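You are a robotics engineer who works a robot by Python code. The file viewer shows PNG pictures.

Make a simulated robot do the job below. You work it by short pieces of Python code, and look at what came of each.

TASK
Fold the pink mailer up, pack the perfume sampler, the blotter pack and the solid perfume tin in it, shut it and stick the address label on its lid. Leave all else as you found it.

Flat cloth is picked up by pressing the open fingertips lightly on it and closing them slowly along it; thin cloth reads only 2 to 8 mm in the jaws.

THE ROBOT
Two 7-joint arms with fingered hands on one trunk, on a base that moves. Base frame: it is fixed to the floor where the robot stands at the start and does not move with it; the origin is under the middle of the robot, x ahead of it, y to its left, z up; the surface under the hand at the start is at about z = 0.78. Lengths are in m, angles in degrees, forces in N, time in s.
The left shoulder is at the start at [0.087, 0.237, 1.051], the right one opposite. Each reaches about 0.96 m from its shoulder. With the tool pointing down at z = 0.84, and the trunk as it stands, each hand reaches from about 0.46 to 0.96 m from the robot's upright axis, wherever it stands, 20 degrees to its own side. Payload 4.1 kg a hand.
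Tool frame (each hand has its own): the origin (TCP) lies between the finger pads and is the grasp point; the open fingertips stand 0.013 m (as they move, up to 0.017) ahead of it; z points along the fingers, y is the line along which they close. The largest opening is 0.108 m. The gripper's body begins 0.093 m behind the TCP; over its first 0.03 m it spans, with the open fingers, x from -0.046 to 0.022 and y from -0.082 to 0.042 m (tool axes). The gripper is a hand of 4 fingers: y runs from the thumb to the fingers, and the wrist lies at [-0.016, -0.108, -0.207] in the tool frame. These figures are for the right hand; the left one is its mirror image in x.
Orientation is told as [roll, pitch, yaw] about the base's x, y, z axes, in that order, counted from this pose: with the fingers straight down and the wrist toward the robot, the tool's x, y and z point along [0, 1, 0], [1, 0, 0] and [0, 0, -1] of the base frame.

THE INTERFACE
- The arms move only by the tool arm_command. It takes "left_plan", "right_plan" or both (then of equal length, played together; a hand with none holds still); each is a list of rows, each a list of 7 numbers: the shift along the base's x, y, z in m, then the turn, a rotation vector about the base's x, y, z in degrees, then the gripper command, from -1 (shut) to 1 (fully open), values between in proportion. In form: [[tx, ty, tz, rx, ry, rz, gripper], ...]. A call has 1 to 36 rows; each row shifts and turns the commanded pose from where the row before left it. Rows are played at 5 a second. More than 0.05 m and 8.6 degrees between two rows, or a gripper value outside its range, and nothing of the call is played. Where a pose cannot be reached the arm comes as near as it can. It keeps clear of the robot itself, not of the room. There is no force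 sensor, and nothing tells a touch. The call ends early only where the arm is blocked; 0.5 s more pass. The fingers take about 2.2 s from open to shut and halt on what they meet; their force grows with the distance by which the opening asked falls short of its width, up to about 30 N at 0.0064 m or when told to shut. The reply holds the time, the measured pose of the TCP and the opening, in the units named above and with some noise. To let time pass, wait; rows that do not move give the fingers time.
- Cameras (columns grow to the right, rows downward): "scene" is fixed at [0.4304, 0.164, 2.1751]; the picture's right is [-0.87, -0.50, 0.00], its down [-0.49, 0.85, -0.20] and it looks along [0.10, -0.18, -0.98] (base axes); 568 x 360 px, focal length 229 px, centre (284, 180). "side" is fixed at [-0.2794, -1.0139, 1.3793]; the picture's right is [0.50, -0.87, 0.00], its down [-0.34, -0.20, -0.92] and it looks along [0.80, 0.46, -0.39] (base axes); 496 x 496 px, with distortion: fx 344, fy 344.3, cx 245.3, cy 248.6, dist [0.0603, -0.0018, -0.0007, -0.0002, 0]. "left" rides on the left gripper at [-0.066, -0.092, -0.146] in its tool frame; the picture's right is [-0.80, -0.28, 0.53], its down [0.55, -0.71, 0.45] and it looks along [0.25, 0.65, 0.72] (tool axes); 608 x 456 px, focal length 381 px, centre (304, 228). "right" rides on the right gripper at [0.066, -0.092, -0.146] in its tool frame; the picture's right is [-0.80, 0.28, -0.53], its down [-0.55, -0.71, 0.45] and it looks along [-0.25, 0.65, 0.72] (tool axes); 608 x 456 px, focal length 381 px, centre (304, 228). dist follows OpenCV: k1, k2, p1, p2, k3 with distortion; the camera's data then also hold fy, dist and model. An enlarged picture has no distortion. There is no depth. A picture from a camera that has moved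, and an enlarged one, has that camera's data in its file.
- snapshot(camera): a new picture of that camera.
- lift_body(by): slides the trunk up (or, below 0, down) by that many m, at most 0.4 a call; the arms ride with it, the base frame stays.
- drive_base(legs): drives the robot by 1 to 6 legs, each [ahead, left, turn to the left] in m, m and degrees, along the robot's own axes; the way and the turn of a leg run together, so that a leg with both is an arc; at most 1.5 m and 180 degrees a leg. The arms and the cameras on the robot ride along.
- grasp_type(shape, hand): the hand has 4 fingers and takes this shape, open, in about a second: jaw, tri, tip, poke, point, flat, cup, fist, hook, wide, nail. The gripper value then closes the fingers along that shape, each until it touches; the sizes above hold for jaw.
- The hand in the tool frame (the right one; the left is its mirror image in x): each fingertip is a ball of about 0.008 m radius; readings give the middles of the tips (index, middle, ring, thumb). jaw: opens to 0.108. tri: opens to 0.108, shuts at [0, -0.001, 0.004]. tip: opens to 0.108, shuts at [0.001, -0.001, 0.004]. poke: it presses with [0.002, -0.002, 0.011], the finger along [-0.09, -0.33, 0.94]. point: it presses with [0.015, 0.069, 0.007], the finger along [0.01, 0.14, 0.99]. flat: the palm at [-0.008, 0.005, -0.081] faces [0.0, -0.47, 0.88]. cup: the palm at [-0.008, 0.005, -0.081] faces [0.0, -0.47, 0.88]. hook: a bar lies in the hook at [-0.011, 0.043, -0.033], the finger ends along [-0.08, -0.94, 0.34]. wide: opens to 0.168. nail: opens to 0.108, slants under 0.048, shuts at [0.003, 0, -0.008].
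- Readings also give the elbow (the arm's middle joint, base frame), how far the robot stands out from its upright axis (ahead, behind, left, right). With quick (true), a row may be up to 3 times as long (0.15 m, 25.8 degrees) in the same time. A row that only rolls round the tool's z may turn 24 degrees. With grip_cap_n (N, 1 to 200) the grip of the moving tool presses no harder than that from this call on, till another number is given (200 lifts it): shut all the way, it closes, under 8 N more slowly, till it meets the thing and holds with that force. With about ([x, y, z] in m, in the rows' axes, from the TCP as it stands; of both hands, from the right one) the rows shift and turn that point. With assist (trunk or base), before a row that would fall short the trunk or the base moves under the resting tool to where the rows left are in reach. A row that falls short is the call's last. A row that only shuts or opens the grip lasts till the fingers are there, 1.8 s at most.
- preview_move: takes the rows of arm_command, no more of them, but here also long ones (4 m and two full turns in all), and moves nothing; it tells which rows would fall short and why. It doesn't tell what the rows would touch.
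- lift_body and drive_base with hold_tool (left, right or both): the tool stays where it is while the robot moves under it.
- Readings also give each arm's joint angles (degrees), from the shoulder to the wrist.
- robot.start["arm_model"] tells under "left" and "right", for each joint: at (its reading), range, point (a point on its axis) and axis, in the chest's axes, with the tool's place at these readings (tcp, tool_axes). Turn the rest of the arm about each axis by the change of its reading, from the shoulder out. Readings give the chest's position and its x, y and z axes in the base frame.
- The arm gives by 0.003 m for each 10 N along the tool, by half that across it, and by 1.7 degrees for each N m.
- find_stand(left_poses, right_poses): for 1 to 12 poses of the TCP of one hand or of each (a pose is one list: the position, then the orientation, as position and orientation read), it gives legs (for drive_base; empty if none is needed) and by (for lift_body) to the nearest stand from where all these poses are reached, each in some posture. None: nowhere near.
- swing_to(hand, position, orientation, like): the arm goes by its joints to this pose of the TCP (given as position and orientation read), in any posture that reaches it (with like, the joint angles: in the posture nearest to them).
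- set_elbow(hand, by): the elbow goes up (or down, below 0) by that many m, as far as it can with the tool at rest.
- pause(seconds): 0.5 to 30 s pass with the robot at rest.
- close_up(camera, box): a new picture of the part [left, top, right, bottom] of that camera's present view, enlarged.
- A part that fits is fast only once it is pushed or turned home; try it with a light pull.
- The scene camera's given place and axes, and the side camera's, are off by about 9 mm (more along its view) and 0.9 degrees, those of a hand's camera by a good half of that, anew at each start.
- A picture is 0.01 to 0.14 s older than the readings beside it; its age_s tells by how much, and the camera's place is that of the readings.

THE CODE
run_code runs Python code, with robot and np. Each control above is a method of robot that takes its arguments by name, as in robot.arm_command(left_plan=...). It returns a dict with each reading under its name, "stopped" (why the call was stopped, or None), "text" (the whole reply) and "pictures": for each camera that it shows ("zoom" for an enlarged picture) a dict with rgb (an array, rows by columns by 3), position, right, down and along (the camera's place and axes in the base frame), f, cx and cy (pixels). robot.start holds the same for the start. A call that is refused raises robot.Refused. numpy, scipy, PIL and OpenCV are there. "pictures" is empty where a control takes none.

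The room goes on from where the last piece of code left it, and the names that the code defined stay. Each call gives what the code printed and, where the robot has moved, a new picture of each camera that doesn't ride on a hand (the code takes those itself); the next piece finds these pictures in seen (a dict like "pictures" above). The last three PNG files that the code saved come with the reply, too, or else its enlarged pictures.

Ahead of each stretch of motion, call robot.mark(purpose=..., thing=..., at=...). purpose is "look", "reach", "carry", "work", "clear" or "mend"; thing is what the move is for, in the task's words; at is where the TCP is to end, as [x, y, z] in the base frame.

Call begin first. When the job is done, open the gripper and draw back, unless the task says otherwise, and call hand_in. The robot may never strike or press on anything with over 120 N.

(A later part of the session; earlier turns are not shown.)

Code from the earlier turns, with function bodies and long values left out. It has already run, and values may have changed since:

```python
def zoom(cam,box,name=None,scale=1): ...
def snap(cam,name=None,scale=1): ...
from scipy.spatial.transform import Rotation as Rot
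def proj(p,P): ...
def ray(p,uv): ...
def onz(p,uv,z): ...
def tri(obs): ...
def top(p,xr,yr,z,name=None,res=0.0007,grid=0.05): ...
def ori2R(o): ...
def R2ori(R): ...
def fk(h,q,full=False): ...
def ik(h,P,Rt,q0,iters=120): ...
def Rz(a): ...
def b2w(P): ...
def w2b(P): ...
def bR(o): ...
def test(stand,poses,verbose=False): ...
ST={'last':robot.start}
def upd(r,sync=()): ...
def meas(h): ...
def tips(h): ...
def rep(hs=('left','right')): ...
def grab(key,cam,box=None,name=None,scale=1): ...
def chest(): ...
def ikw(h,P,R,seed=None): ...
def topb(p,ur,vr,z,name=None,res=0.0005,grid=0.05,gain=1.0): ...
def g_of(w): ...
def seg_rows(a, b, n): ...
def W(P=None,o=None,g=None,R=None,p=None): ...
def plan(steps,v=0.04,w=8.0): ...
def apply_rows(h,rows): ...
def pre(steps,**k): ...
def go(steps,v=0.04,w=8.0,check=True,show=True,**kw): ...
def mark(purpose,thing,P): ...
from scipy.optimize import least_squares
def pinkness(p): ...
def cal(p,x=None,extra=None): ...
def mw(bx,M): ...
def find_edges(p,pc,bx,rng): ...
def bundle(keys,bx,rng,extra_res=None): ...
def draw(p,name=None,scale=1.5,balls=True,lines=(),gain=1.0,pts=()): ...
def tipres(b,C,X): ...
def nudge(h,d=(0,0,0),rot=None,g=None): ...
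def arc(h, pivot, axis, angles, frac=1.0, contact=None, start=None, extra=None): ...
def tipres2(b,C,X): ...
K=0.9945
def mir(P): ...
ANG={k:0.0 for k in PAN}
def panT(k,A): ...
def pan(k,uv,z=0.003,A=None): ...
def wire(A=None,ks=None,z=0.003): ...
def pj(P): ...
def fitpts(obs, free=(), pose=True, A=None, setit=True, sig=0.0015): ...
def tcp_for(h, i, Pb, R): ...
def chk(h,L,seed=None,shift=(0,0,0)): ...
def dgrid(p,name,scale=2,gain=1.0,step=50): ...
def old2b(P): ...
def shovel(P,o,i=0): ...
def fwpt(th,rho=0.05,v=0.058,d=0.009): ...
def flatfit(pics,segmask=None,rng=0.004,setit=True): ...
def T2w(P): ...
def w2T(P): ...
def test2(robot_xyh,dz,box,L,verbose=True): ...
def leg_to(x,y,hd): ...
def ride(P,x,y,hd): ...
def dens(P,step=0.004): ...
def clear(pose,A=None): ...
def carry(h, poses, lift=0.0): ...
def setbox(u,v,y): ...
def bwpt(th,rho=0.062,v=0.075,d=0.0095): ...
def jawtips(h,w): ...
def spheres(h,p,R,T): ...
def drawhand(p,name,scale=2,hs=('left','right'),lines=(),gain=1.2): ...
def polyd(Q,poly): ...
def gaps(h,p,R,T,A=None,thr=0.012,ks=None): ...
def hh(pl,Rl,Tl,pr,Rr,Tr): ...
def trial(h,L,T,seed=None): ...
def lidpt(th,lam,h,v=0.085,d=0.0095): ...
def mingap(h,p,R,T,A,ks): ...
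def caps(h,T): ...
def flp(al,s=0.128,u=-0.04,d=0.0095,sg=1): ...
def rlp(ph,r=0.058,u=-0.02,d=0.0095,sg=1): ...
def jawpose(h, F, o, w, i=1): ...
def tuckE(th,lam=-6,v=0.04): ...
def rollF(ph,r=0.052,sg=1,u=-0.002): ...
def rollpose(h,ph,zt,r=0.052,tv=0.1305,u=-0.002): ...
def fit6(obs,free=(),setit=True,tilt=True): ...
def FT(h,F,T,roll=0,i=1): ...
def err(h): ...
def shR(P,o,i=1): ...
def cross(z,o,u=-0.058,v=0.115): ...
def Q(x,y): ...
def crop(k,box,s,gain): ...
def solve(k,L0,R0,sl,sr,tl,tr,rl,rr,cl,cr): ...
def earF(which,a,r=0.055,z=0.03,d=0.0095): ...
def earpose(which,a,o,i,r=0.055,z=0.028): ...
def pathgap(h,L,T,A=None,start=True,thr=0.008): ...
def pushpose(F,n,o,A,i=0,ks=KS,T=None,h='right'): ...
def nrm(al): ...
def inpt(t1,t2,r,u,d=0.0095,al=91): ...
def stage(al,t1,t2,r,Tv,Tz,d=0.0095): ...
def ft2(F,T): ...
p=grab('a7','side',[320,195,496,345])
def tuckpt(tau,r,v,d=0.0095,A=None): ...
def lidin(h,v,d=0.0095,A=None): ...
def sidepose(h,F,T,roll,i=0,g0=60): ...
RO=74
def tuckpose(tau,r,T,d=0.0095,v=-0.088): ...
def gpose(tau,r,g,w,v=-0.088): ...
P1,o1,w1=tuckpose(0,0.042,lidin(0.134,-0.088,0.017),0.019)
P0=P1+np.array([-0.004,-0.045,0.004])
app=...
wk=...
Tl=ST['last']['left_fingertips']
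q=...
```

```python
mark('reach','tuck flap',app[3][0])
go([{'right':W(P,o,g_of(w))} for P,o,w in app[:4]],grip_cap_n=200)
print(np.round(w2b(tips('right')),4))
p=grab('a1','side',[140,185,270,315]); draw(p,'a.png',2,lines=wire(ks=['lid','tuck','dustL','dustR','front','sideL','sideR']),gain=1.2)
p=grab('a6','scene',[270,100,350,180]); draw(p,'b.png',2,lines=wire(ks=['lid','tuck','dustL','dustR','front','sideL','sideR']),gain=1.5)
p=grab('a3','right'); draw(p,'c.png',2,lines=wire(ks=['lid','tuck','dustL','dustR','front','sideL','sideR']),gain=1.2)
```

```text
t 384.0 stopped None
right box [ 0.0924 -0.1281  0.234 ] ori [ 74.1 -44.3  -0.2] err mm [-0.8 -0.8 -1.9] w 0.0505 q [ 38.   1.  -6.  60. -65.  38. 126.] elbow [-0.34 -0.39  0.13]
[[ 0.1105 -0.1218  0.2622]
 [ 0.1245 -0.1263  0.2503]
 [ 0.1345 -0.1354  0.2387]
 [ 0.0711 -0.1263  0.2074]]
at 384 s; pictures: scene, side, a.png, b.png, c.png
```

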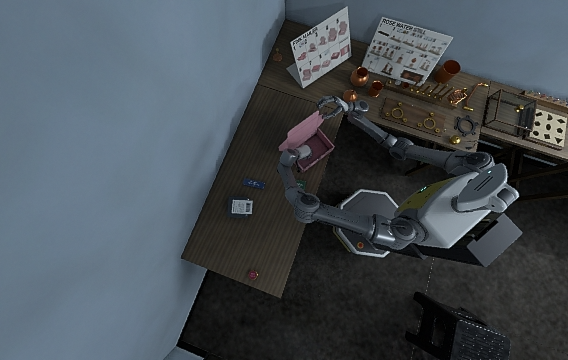

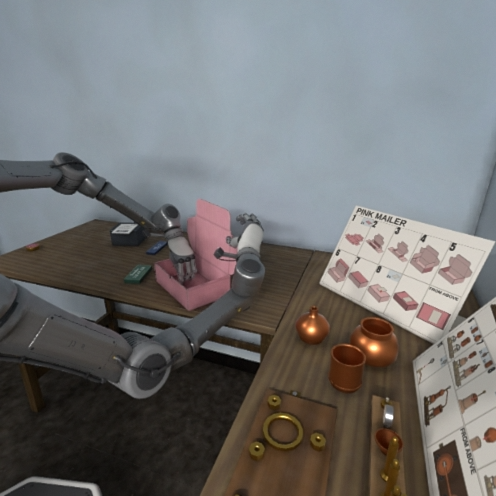

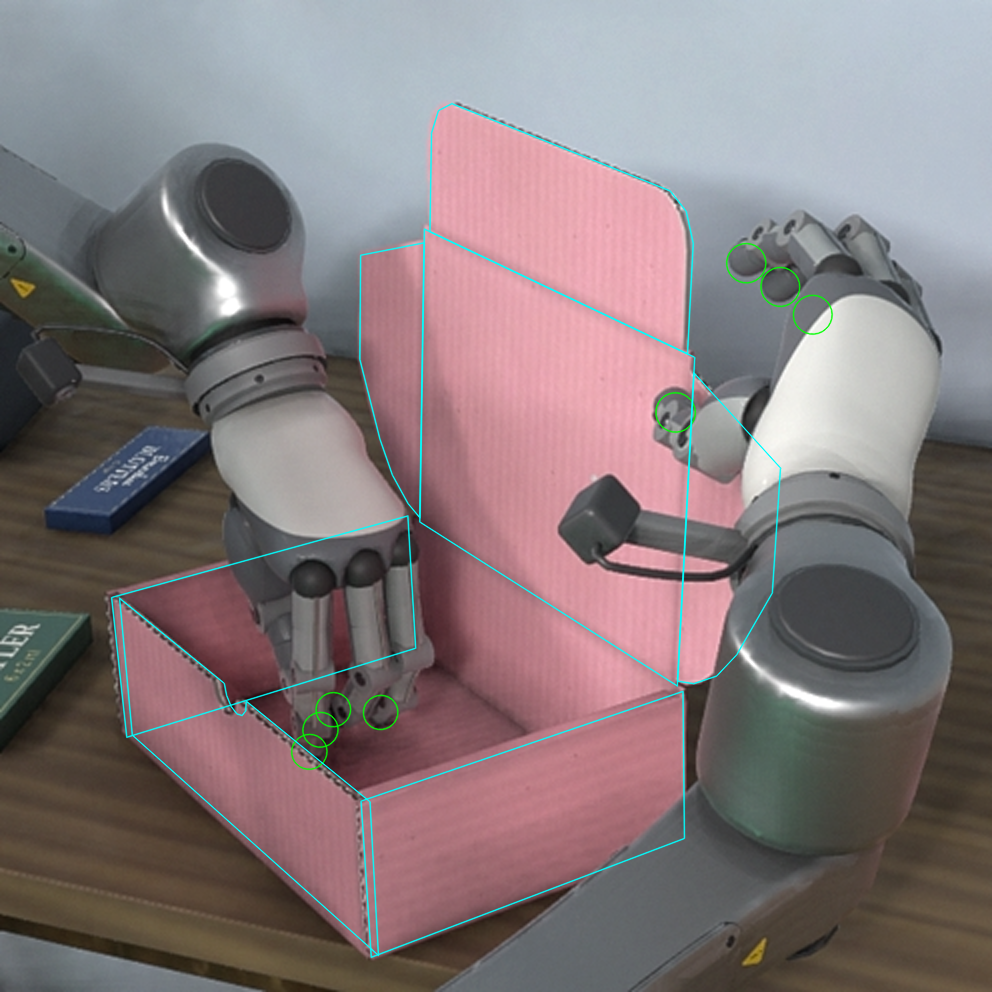

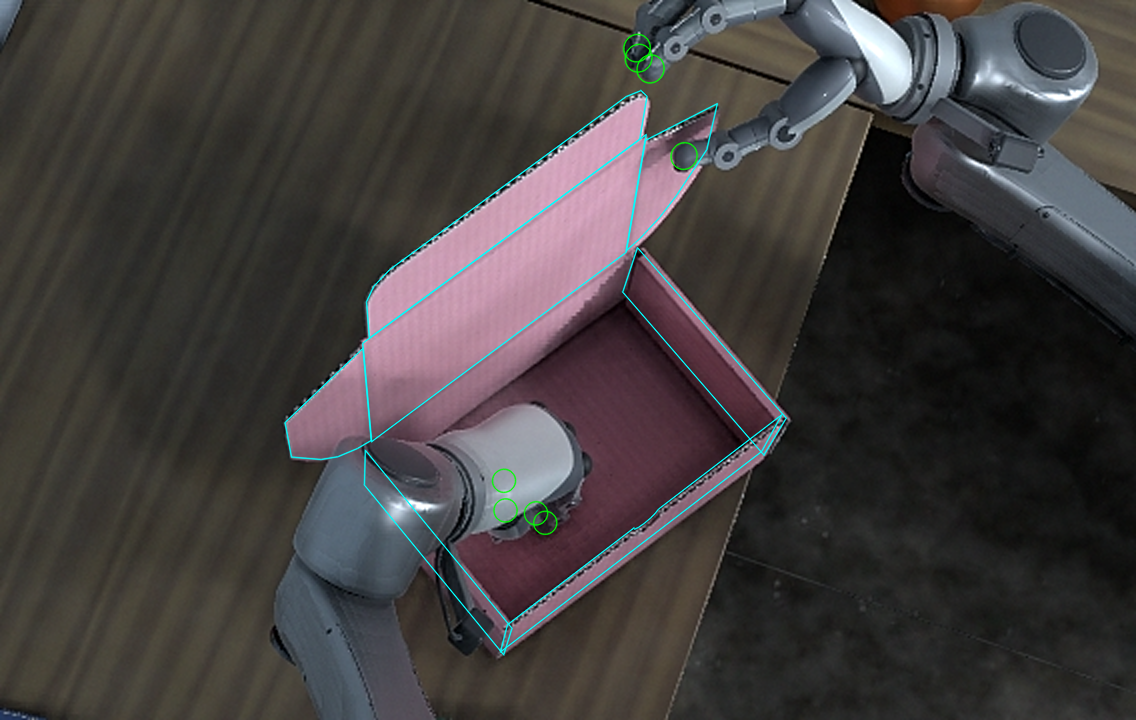

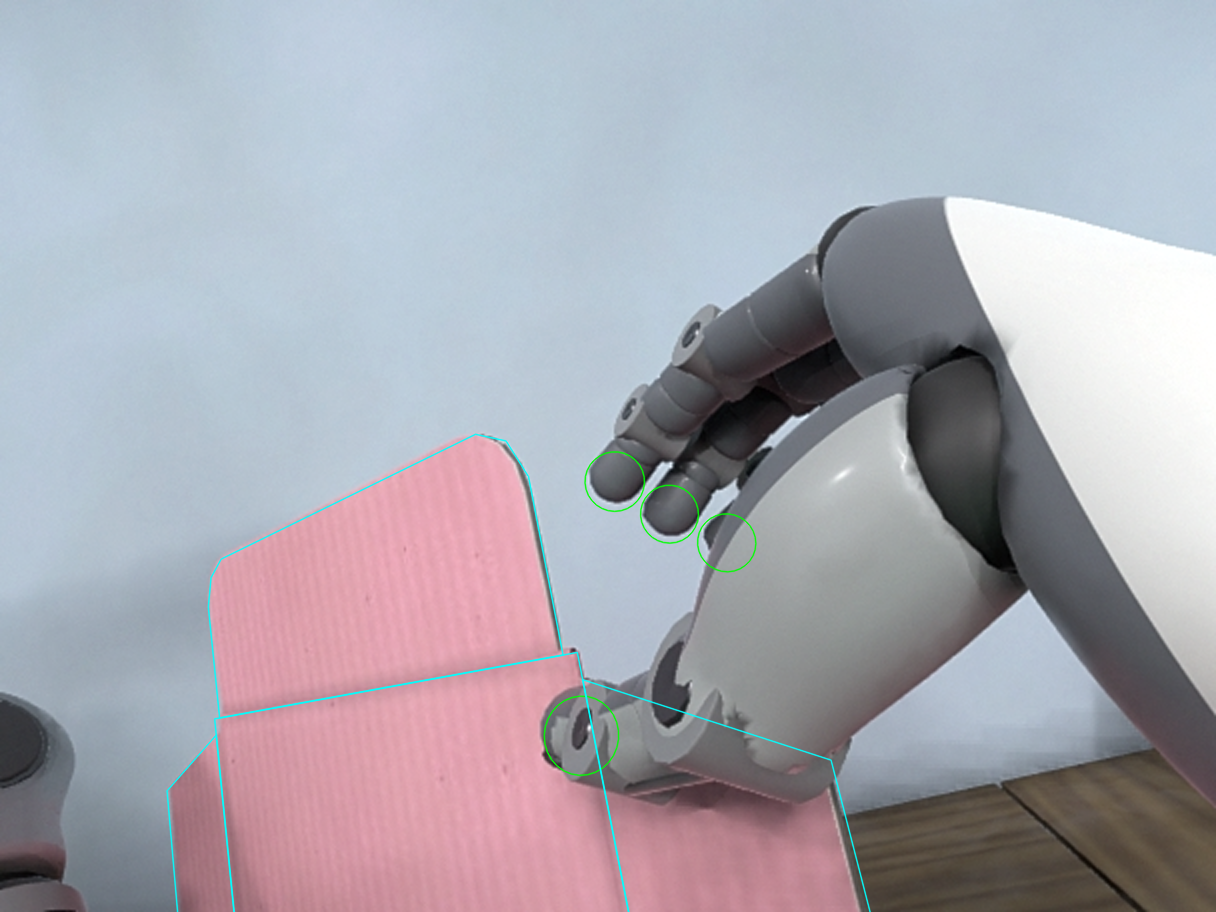

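```python
off=np.array([0.0005,0.001,0.002])
mark('work','tuck flap',wk[2][0][0])
go([{'right':W(P1+off,o1,g_of(w1)),'n':2}]+[{'right':W(P+off,o,g_of(w)),'w':6} for (P,o,w),tau in wk[:3]])
print(np.round(w2b(tips('right')),4)); rep(('left',))
ANG.update(tuck=48)
p=grab('a1','side',[140,185,270,315]); draw(p,'a.png',2,lines=wire(ks=['lid','tuck','dustL','dustR','front','sideL','sideR']),gain=1.2)
p=grab('a3','right'); draw(p,'c.png',1.5,lines=wire(ks=['lid','tuck','dustL','dustR','front','sideL','sideR']),gain=1.2)
```

```text
t 386.7 stopped None
right box [ 0.0801 -0.0944  0.2345] ori [-136.5  -89.2 -149.9] err mm [ 0.1 -1.   0.5] w 0.0383 q [ 50.  -1. -13.  32. -29.  71.  57.] elbow [-0.29 -0.35  0.18]
[[ 0.0723 -0.0875  0.2617]
 [ 0.0907 -0.0931  0.2612]
 [ 0.1063 -0.1022  0.2613]
 [ 0.083  -0.0916  0.2076]]
t 386.7 stopped None
left box [-0.0115  0.0465  0.0159] ori [  0.2  -3.8 -90.5] err mm [-0.  -0.1  7.9] w 0.0001 q [  72.   53. -108.   65.  -19.   48.   74.] elbow [-0.27  0.28  0.37]
at 387 s; pictures: scene, side, a.png, c.png
```

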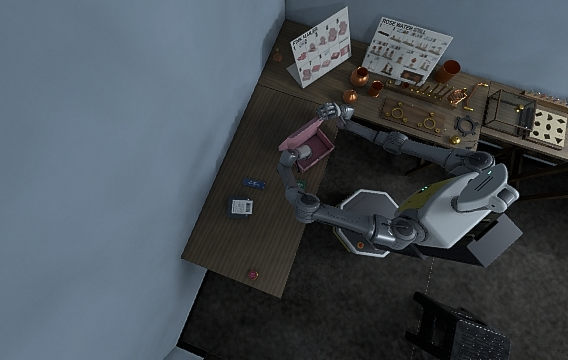

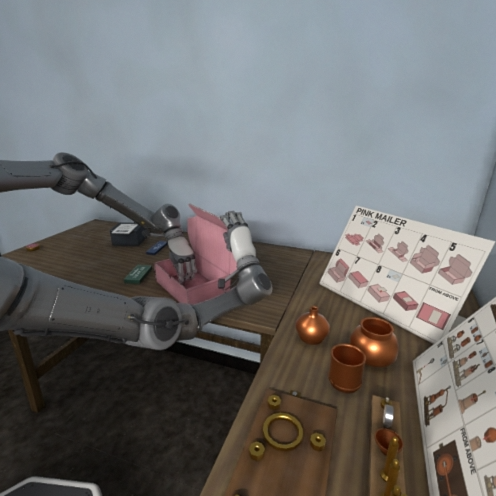

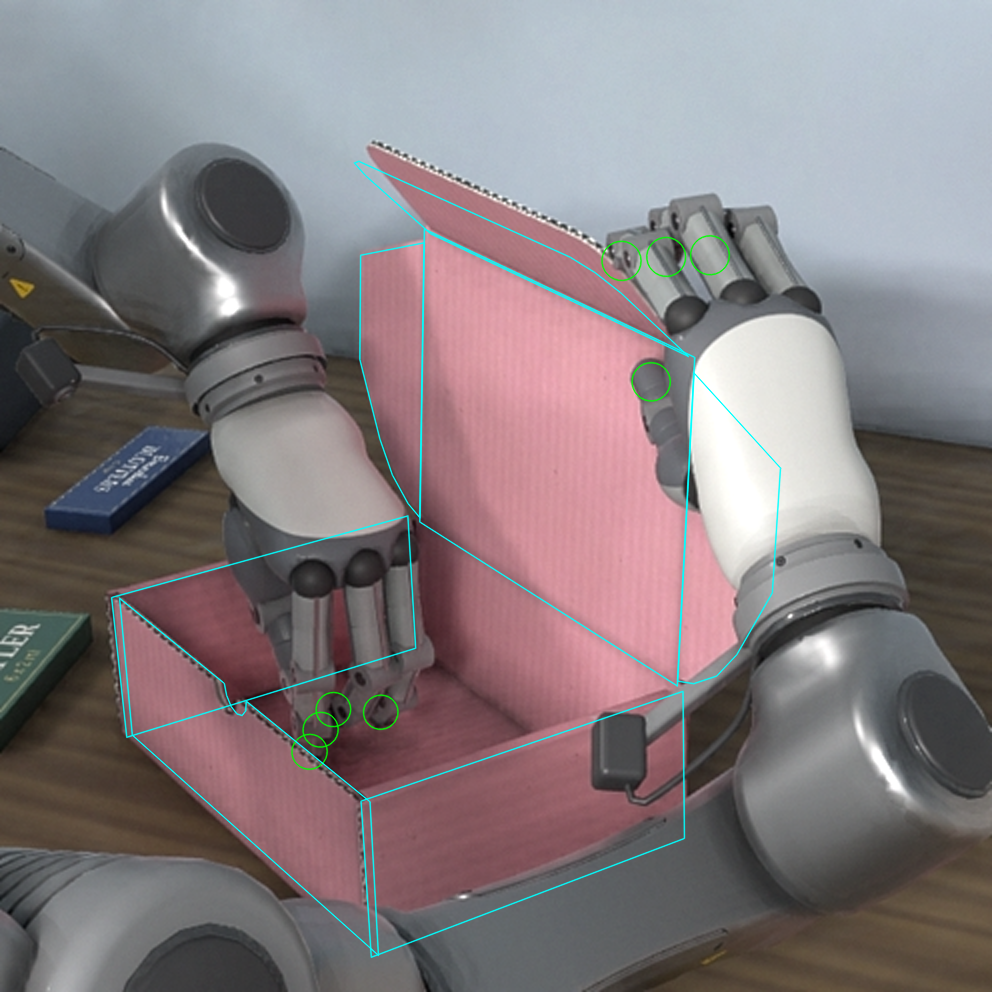

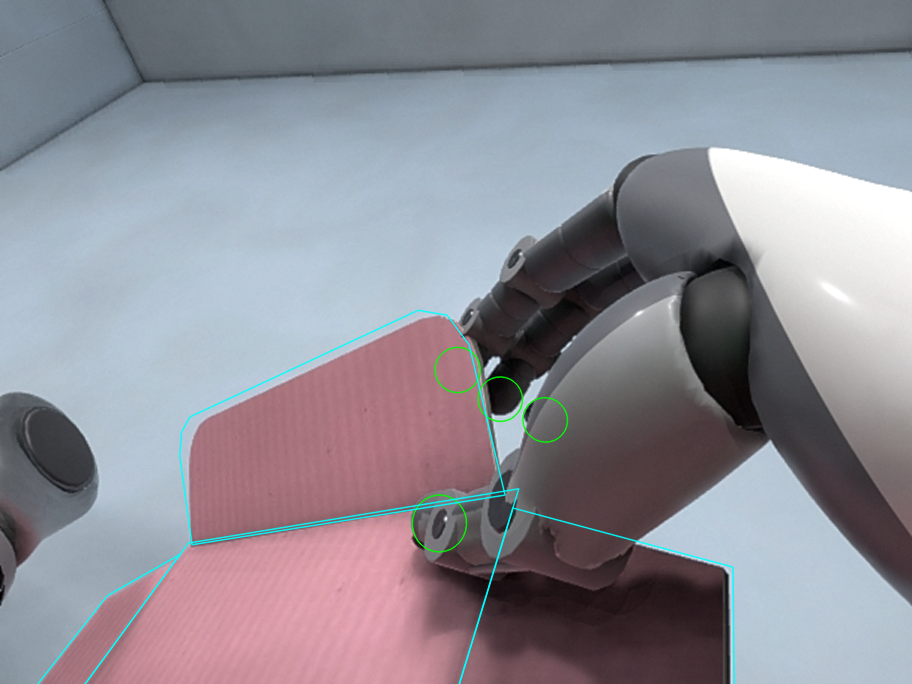

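```python
def dustpt(side,phi,h,r,d=0.0095):
    k='dust'+side; sg=1 if side=='L' else -1; A={**ANG,k:phi}
    a=pan(k,(0.1492+h/K,sg*(0.1112+r/K)),0.0015-d,A)[0]; b=pan(k,(0.1492+h/K,sg*(0.1112+r/K)),0.0015-d-0.01,A)[0]
    return a,(b-a)/0.01,A
def dustpath(side,roll=64,h=0.066,r=0.042,yaws=(0,0)):
    hd='left' if side=='L' else 'right'; sg=-1 if side=='L' else 1; L=[]
    for phi,w in [(0,0.045),(20,0.045),(45,0.047),(70,0.05),(95,0.052),(120,0.048),(145,0.032),(168,0.013)]:
        o=[sg*roll,4,sg*(yaws[0]+(yaws[1]-yaws[0])*phi/168)]; F,n,A=dustpt(side,phi,h,r); T=jawtips(hd,w)
        P=pushpose(F,n,o,A,3,['dust'+side],T,hd); L.append((P,o,w,A))
    return L
ANG['tuck']=45
for side in 'RL':
    hd='left' if side=='L' else 'right'; q=ST['last'][hd+'_joint angles']
    for P,o,w,A in dustpath(side,yaws=(8,0)):
        q,ep,er,mg=ikw(hd,b2w(P),bR(o),q); c,Rc=chest(); el=w2b(Rc@fk(hd,q,True)[2][3]+c)
        print(A['dust'+side],np.round(P,3),np.round(o),'w %.3f'%w,'th',np.round(P+ori2R(o)@jawtips(hd,w)[3],3),'q',np.round(q).astype(int),'mg %d'%mg,'!!' if ep>0.002 or er>1 else '',gaps(hd,b2w(P),bR(o),jawtips(hd,w),A))
```

```text
0 [ 0.133 -0.15   0.139] [64.  4.  8.] w 0.045 th [ 0.102 -0.153  0.138] q [  79   32 -109   62   49   21  123] mg 38  {'dustR': 'th 0'}
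20 [ 0.112 -0.151  0.14 ] [64.  4.  7.] w 0.045 th [ 0.082 -0.153  0.139] q [  78   36 -104   72   60   13  109] mg 42  {'dustR': 'th -0'}
45 [ 0.096 -0.145  0.142] [64.  4.  6.] w 0.047 th [ 0.064 -0.147  0.141] q [ 73  39 -92  80  75   2  87] mg 55  {'dustR': 'th 0'}
70 [ 0.084 -0.132  0.143] [64.  4.  5.] w 0.050 th [ 0.051 -0.134  0.142] q [ 56  34 -62  83  67 -20  75] mg 56  {'dustR': 'th 0'}
95 [ 0.079 -0.115  0.143] [64.  4.  3.] w 0.052 th [ 0.045 -0.116  0.142] q [ 51  29 -52  84  59 -28  76] mg 51  {'dustR': 'th 0'}
120 [ 0.061 -0.127  0.145] [64.  4.  2.] w 0.048 th [ 0.029 -0.128  0.143] q [ 45  28 -46  90  53 -33  76] mg 50  {'lid': 'f0 -0', 'dustR': 'f0 -0'}
145 [ 0.045 -0.108  0.145] [64.  4.  1.] w 0.032 th [ 0.02  -0.106  0.144] q [ 42  23 -42  93  45 -38  79] mg 46  {'lid': 'f0 2', 'dustR': 'f0 -0'}
168 [ 0.035 -0.085  0.144] [64.  4.  0.] w 0.013 th [ 0.02  -0.082  0.144] q [ 40  19 -42  93  38 -40  82] mg 42  {'lid': 'f1 -0', 'dustR': 'f1 -0'}
0 [0.133 0.15  0.139] [-64.   4.  -8.] w 0.045 th [0.102 0.153 0.138] q [  68   39 -146   17   66   74  140] mg 1 !! {'dustL': 'th 0'}
20 [0.112 0.151 0.14 ] [-64.   4.  -7.] w 0.045 th [0.082 0.153 0.139] q [ 55  44 -59  22 -24  67 154] mg 17  {'dustL': 'th 0'}
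45 [0.096 0.145 0.142] [-64.   4.  -6.] w 0.047 th [0.064 0.147 0.141] q [  64   57 -101   49   20   52  140] mg 32  {'dustL': 'th -0'}
70 [0.084 0.132 0.143] [-64.   4.  -5.] w 0.050 th [0.051 0.134 0.142] q [  66   61 -103   60   25   45  135] mg 36  {'dustL': 'th -0'}
95 [0.079 0.115 0.143] [-64.   4.  -3.] w 0.052 th [0.045 0.116 0.142] q [  67   63 -104   67   29   39  132] mg 40  {'dustL': 'th -0'}
120 [0.061 0.127 0.145] [-64.   4.  -2.] w 0.048 th [0.029 0.128 0.143] q [  66   67 -103   72   30   37  129] mg 42  {'lid': 'f0 -0', 'dustL': 'f0 -0'}
145 [0.045 0.108 0.145] [-64.   4.  -1.] w 0.032 th [0.02  0.106 0.144] q [  66   69 -102   82   35   30  124] mg 45  {'lid': 'f0 2', 'dustL': 'f0 0'}
168 [0.035 0.085 0.144] [-64.   4.  -0.] w 0.013 th [0.02  0.082 0.144] q [  65   70 -100   89   41   23  117] mg 47  {'lid': 'f1 -0', 'dustL': 'f1 -0'}
at 387 s; pictures: none, as the robot has not moved
```

```python
def dustpath(side,roll=64,h=0.066,r=0.042,yaws=(0,0),pit=4):
    hd='left' if side=='L' else 'right'; sg=-1 if side=='L' else 1; L=[]
    for phi,w in [(0,0.045),(20,0.045),(45,0.047),(70,0.05),(95,0.052),(120,0.048),(145,0.032),(168,0.0135)]:
        o=[sg*roll,pit,sg*np.interp(phi,[0,110],yaws)]; F,n,A=dustpt(side,phi,h,r); T=jawtips(hd,w)
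        P=pushpose(F,n,o,A,3,['dust'+side],T,hd) if phi<100 else jawpose(hd,F,o,w,3); L.append((P,o,w,A))
    return L
DR=dustpath('R',yaws=(6,0))
for P,o,w,A in DR: print(A['dustR'],np.round(P,3),np.round(o),w,gaps('right',b2w(P),bR(o),jawtips('right',w),A))
tk=[(wk[3][0][0]+[0,0,-0.001],wk[3][0][1],0.037),(wk[4][0][0]+[0,0,-0.002],wk[4][0][1],0.037)]
mv=[([0.046,-0.14,0.215],[74,-90,0],0.04),([0.075,-0.20,0.19],[70,-50,2],0.045),([0.135,-0.195,0.15],[65,-8,5],0.045),(DR[0][0]+[0.012,-0.012,0],DR[0][1],0.045)]
print(pathgap('right',mv,jawtips('right',0.045),dict(tuck=45),start=False))
pre([{'right':W(P,o,g_of(w))} for P,o,w in tk+mv]+[{'right':W(P,o,g_of(w))} for P,o,w,A in DR])
```

```text
0 [ 0.134 -0.151  0.139] [64.  4.  6.] 0.045 {'dustR': 'th 0'}
20 [ 0.113 -0.152  0.14 ] [64.  4.  5.] 0.045 {'dustR': 'th -0'}
45 [ 0.096 -0.146  0.142] [64.  4.  4.] 0.047 {'dustR': 'th -0'}
70 [ 0.084 -0.134  0.143] [64.  4.  2.] 0.05 {'dustR': 'th 0'}
95 [ 0.079 -0.117  0.143] [64.  4.  1.] 0.052 {'dustR': 'th -0'}
120 [ 0.078 -0.099  0.143] [64.  4.  0.] 0.048 {'dustR': 'th 0'}
145 [ 0.08  -0.083  0.142] [64.  4.  0.] 0.032 {'lid': 'f0 7', 'dustR': 'th 0'}
168 [ 0.085 -0.074  0.14 ] [64.  4.  0.] 0.0135 {'lid': 'f0 3', 'dustR': 'th -0'}
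{}
26 rows; every row is in reach
at 387 s; pictures: scene, side
```

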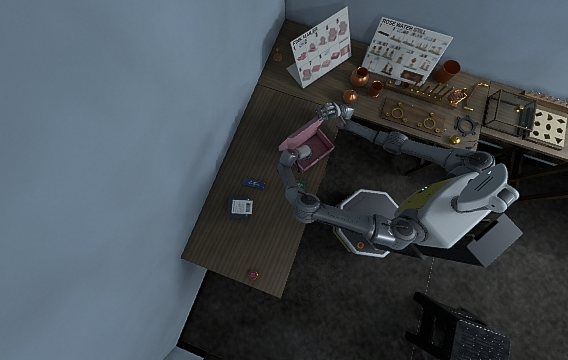

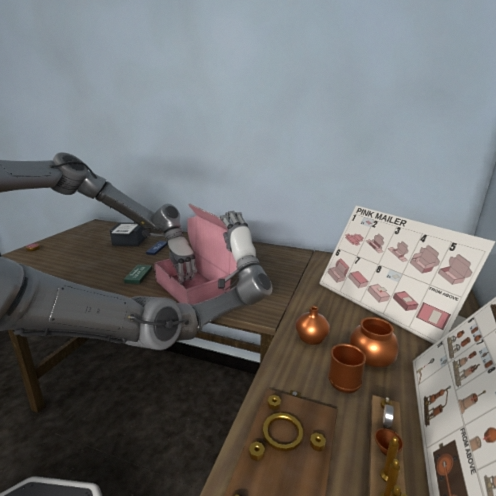

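```python
mark('work','tuck flap',tk[-1][0])
go([{'right':W(P,o,g_of(w)),'n':2} for P,o,w in tk],show=False)
p=grab('a1','side',[140,185,270,315]); draw(p,'a.png',1.5,lines=wire({**ANG,'tuck':90},ks=['lid','tuck','dustL','dustR']),gain=1.2)
mark('reach','right dust flap',mv[-1][0])
go([{'right':W(P,o,g_of(w))} for P,o,w in mv],w=8.4,show=False)
mark('work','right dust flap',DR[2][0])
go([{'right':W(P,o,g_of(w)),'v':0.012} for P,o,w,A in DR[:3]])
print(np.round(w2b(tips('right')),4)); rep(('left',))
ANG.update(dustR=45)
p=grab('a6','scene',[270,100,350,180]); draw(p,'b.png',2,lines=wire(ks=['lid','tuck','dustL','dustR','front','sideL','sideR']),gain=1.5)
p=grab('a3','right'); draw(p,'c.png',1.5,lines=wire(ks=['lid','tuck','dustL','dustR','front','sideL','sideR']),gain=1.2)
```

```text
t 393.4 stopped None
right box [ 0.0967 -0.1479  0.1421] ori [63.8  3.9  3.5] err mm [ 0.7 -1.6  0.3] w 0.047 q [ 63.  37. -79.  66. -23.  11. 174.] elbow [-0.25 -0.55  0.29]
[[ 0.1267 -0.1387  0.1467]
 [ 0.126  -0.1465  0.1293]
 [ 0.1276 -0.1582  0.1156]
 [ 0.0646 -0.1485  0.1404]]
t 393.4 stopped None
left box [-0.0114  0.0463  0.0159] ori [  0.1  -3.8 -90.6] err mm [ 0.  -0.3  7.9] w 0.0001 q [  72.   54. -108.   66.  -19.   48.   74.] elbow [-0.27  0.28  0.38]
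at 393 s; pictures: scene, side, a.png, b.png, c.png
```

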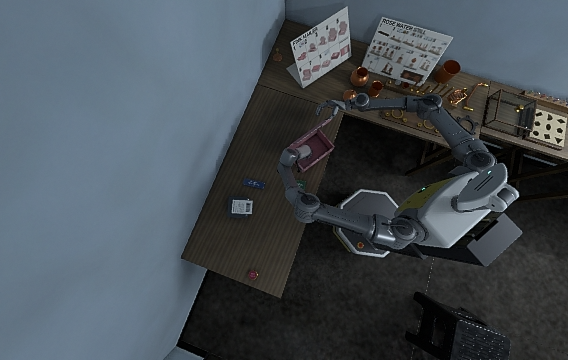

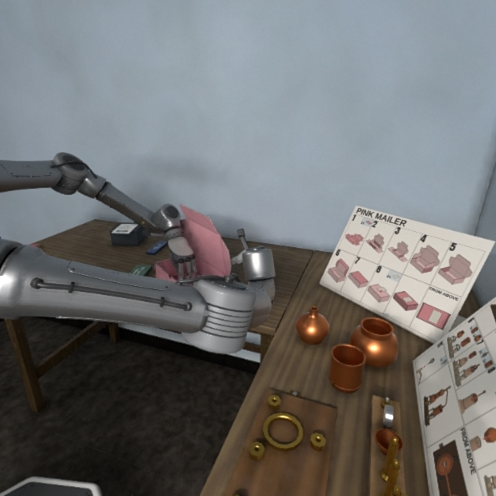

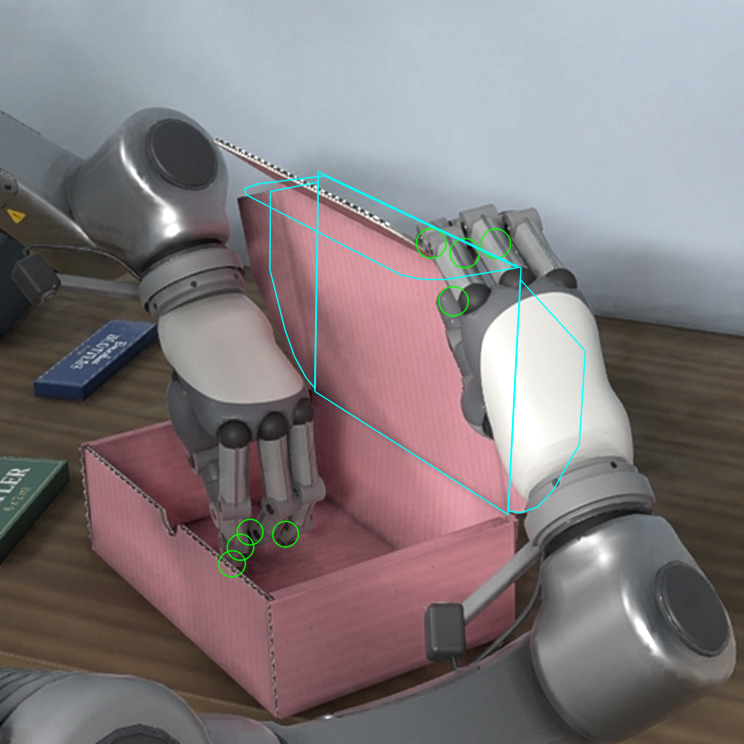

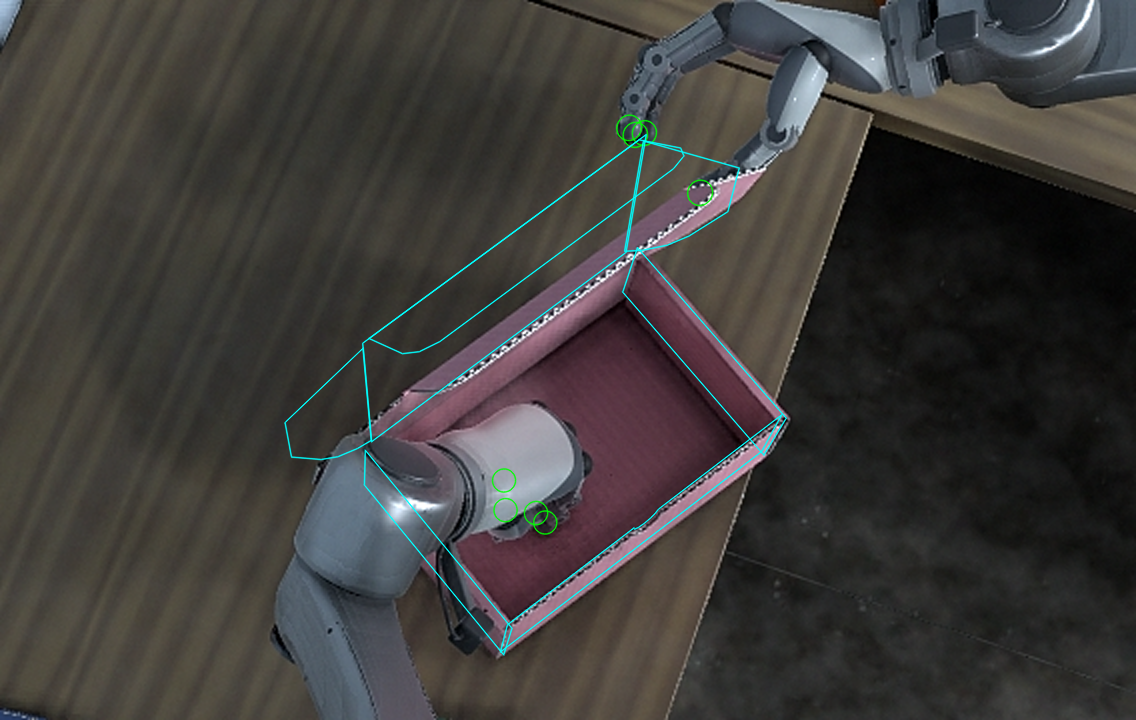

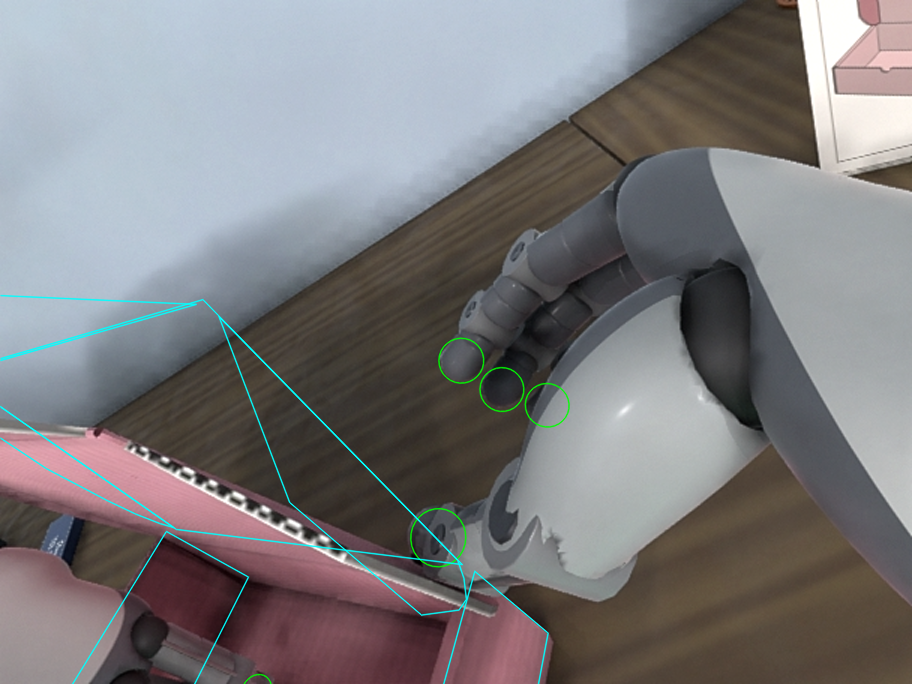

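```python
p=grab('a8','side',[140,185,270,315]); draw(p,'a.png',2,balls=False,gain=1.2)
p=grab('a6','scene',[275,108,340,173]); draw(p,'b.png',3,balls=False,gain=1.6)
p=grab('a2','left'); draw(p,'c.png',2,balls=False,gain=1.5)
```

```text
at 393 s; pictures: a.png, b.png, c.png
```

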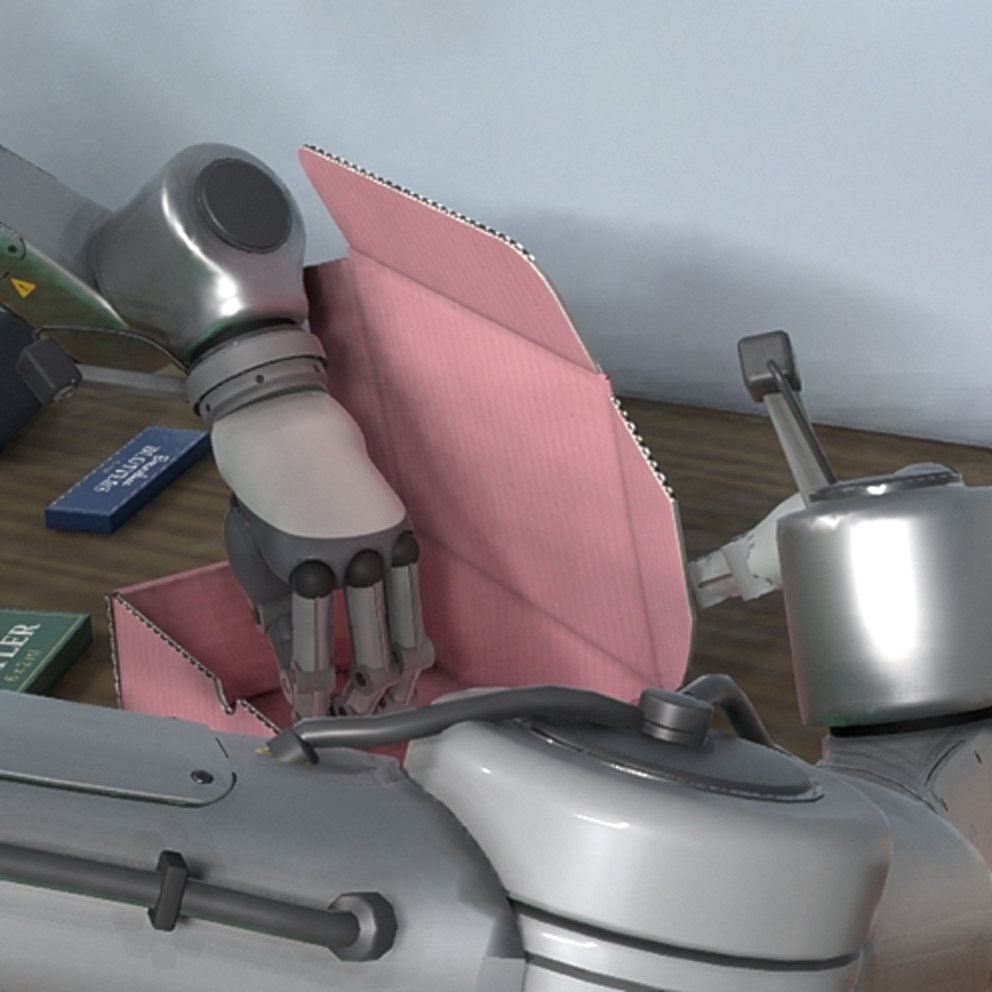

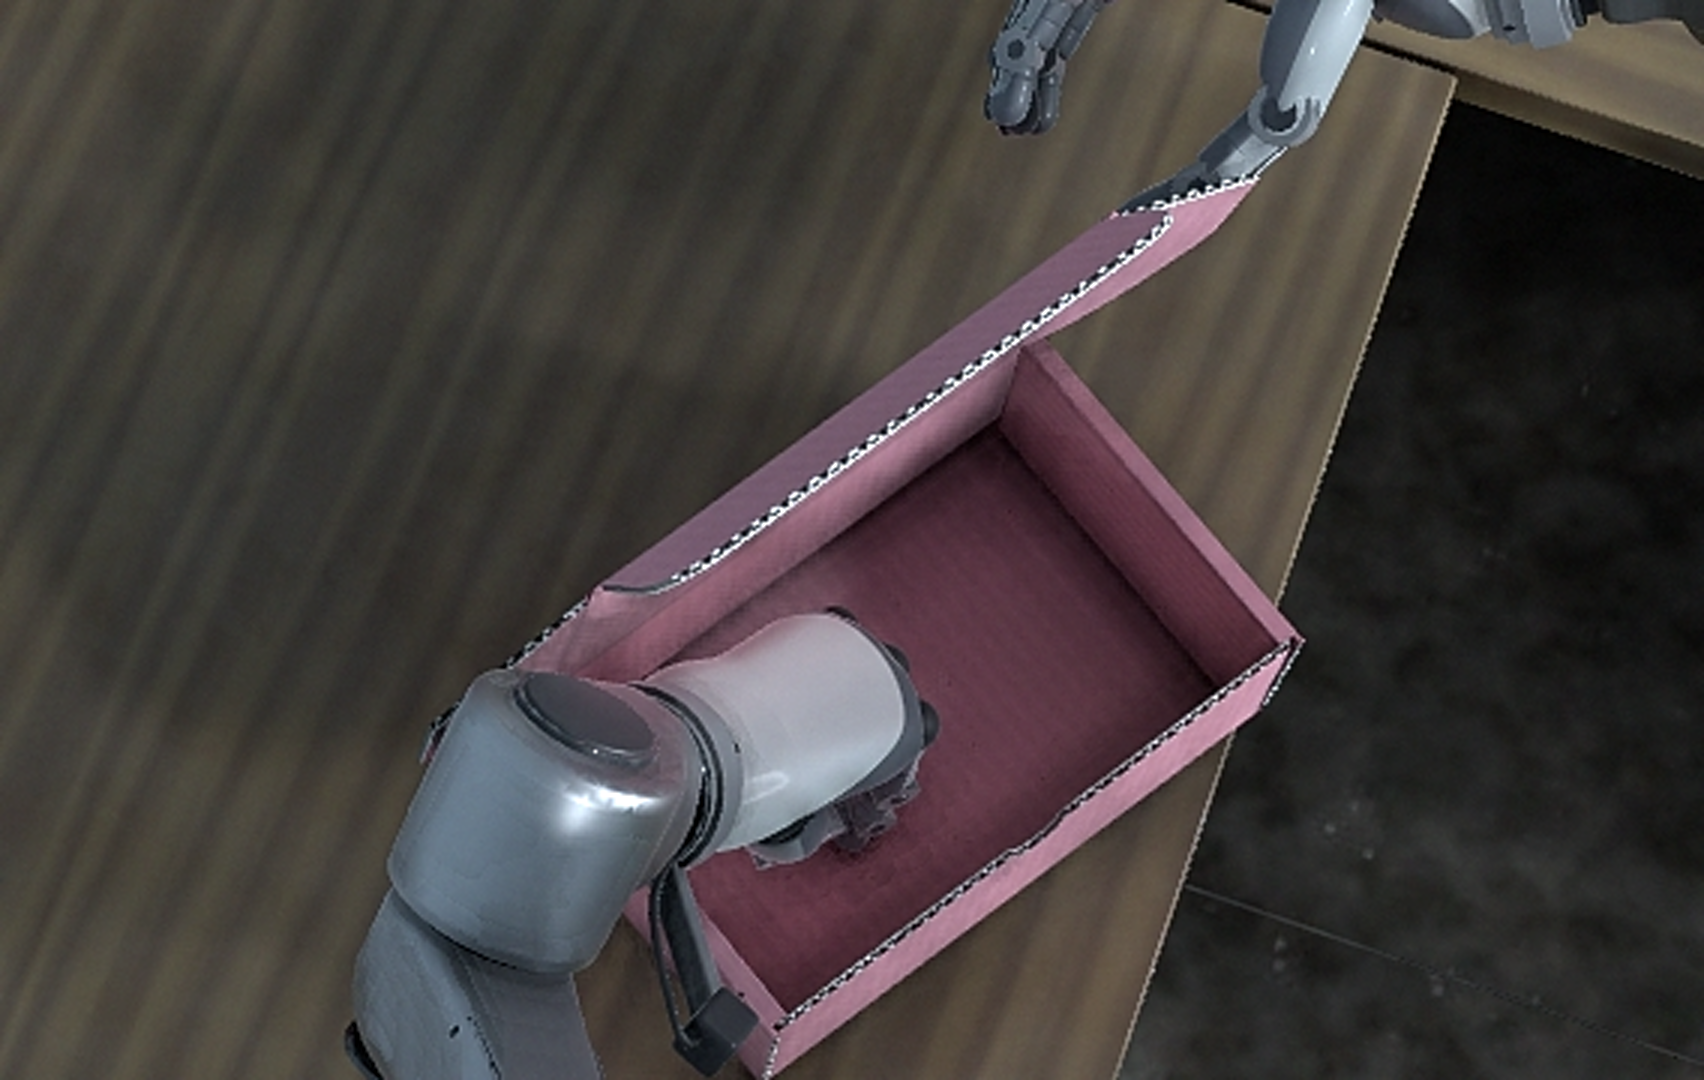

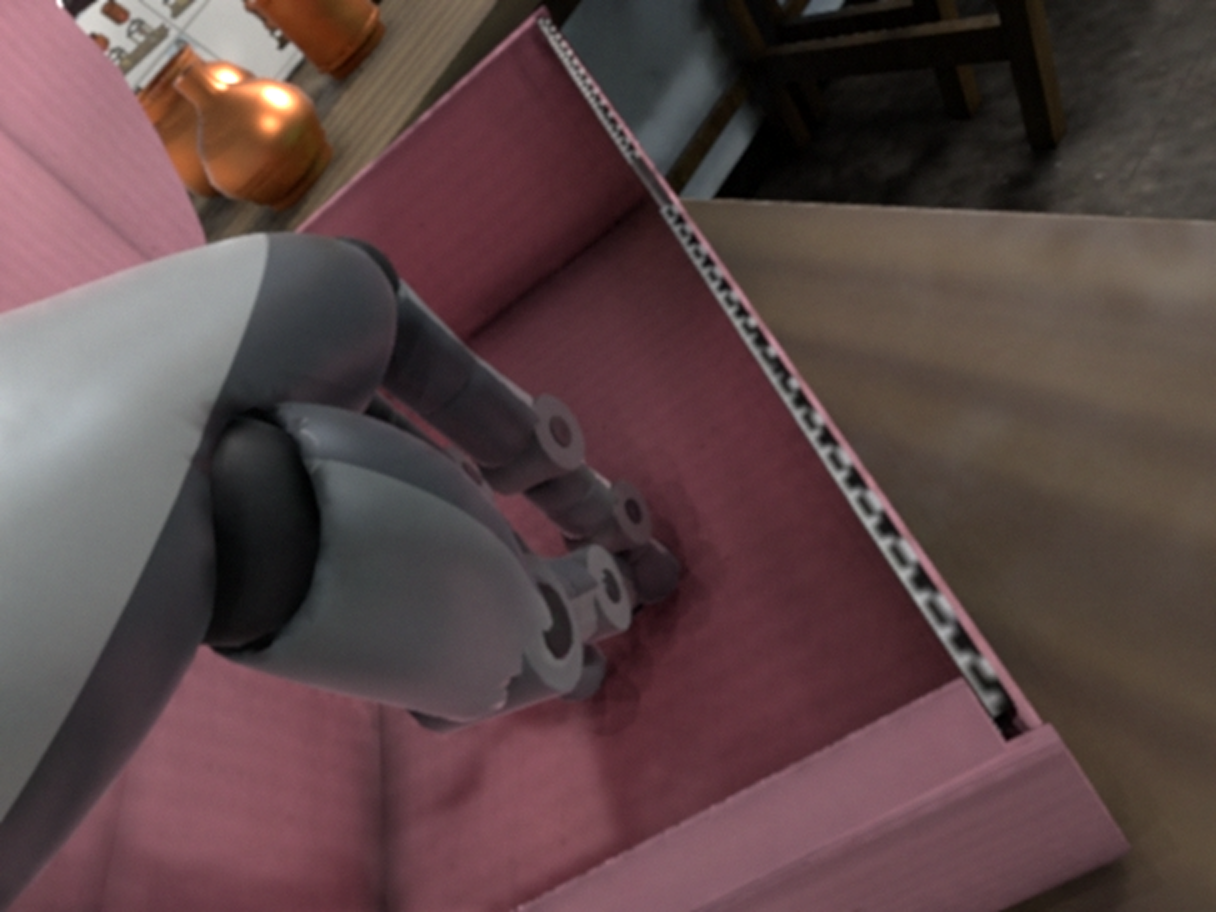

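```python
obs=[('a8','lid',(0.2993,-0.1112),0.003,(606,380),2),
('a8','lid',(0.2993,0.106),0.003,(351,248),2),
('a8','tuck',(0.3648,0.088),0.003,(312,152),2),
('a8','tuck',(0.3648,-0.088),0.003,(508,243),2),
('a8','dustR',(0.2705,-0.1732),0.003,(668,502),2),
('a8','dustR',(0.216,-0.1732),0.003,(691,622),2),
('a8','front',(-0.1488,0.119),0.0,(113,598),2),
('a6','lid',(0.2993,-0.1112),0.0,(1114,213),3),
('a6','lid',(0.2993,0.1112),0.0,(597,587),3),
('a6','dustR',(0.2705,-0.1732),0.0015,(1257,178),3),
('a6','tuck',(0.3648,0.088),0.0015,(672,580),3),
('a6','front',(-0.1488,-0.119),0.0015,(1294,642),3),
('a6','front',(-0.1488,0.119),0.0015,(778,1027),3),
('a6','lid',(0.1492,-0.1112),0.003,(1020,345),3),
('a3','dustR',(0.2705,-0.1732),0.0015,(345,553),1.5),
('a3','dustR',(0.216,-0.1732),0.0015,(493,610),1.5),
('a3','lid',(0.2993,-0.1112),0.0,(98,428),1.5),
]
ANG.update(back=89,lid=15,tuck=20,dustR=15)
x=fit6(obs,('back','lid','tuck','dustR'),setit=False,tilt=False)
A={**ANG,'back':x[6],'lid':x[7],'tuck':x[8],'dustR':x[9]}
print(gaps('right',*meas('right'),ST['last']['right_fingertips'],A),gaps('left',*meas('left'),ST['last']['left_fingertips'],A))
```

```text
shift mm [-0.9  2.4  0. ] yaw -0.85 roll -0.00 pitch -0.00 {'back': 90.1, 'lid': 9.4, 'tuck': 16.6, 'dustR': 13.0} rms 2.7 max 10.5 at 10
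{'dustR': 'th -2'} {'floor': 'f0 -0', 'dustL': 'wrist 3', 'TABLE': 'f0 3'}
at 393 s; pictures: none, as the robot has not moved
```

```python
ANG.update(back=90,lid=7,tuck=17,dustR=13)
DR=dustpath('R',yaws=(6,0))
mark('work','right dust flap',DR[3][0])
go([{'right':W(P,o,g_of(w)),'v':0.008} for P,o,w,A in DR[2:4]])
print(np.round(w2b(tips('right')),4)); rep(('left',))
ANG.update(dustR=70,lid=3)
p=grab('a6','scene',[275,108,340,173]); draw(p,'b.png',2,lines=wire(ks=['lid','tuck','dustL','dustR']),gain=1.5)
p=grab('a8','side',[140,185,270,315]); draw(p,'a.png',2,lines=wire(ks=['lid','tuck','dustL','dustR']),gain=1.2)
p=grab('a3','right'); draw(p,'c.png',1.5,lines=wire(ks=['lid','tuck','dustL','dustR']),gain=1.2)
```

```text
t 395.1 stopped None
right box [ 0.0668 -0.1391  0.136 ] ori [63.9  4.   1.9] err mm [ 1.  -5.4  0.4] w 0.0503 q [ 63.  39. -83.  76. -19.   2. 172.] elbow [-0.26 -0.57  0.3 ]
[[ 0.0992 -0.1307  0.1402]
 [ 0.0977 -0.1388  0.1228]
 [ 0.099  -0.1503  0.1097]
 [ 0.0345 -0.1391  0.1345]]
t 395.1 stopped None
left box [-0.0109  0.0456  0.0171] ori [ -0.   -3.6 -90.7] err mm [ 0.5 -0.9  9.1] w 0.0001 q [  72.   54. -108.   66.  -19.   48.   74.] elbow [-0.27  0.28  0.38]
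at 395 s; pictures: scene, side, b.png, a.png, c.png
```

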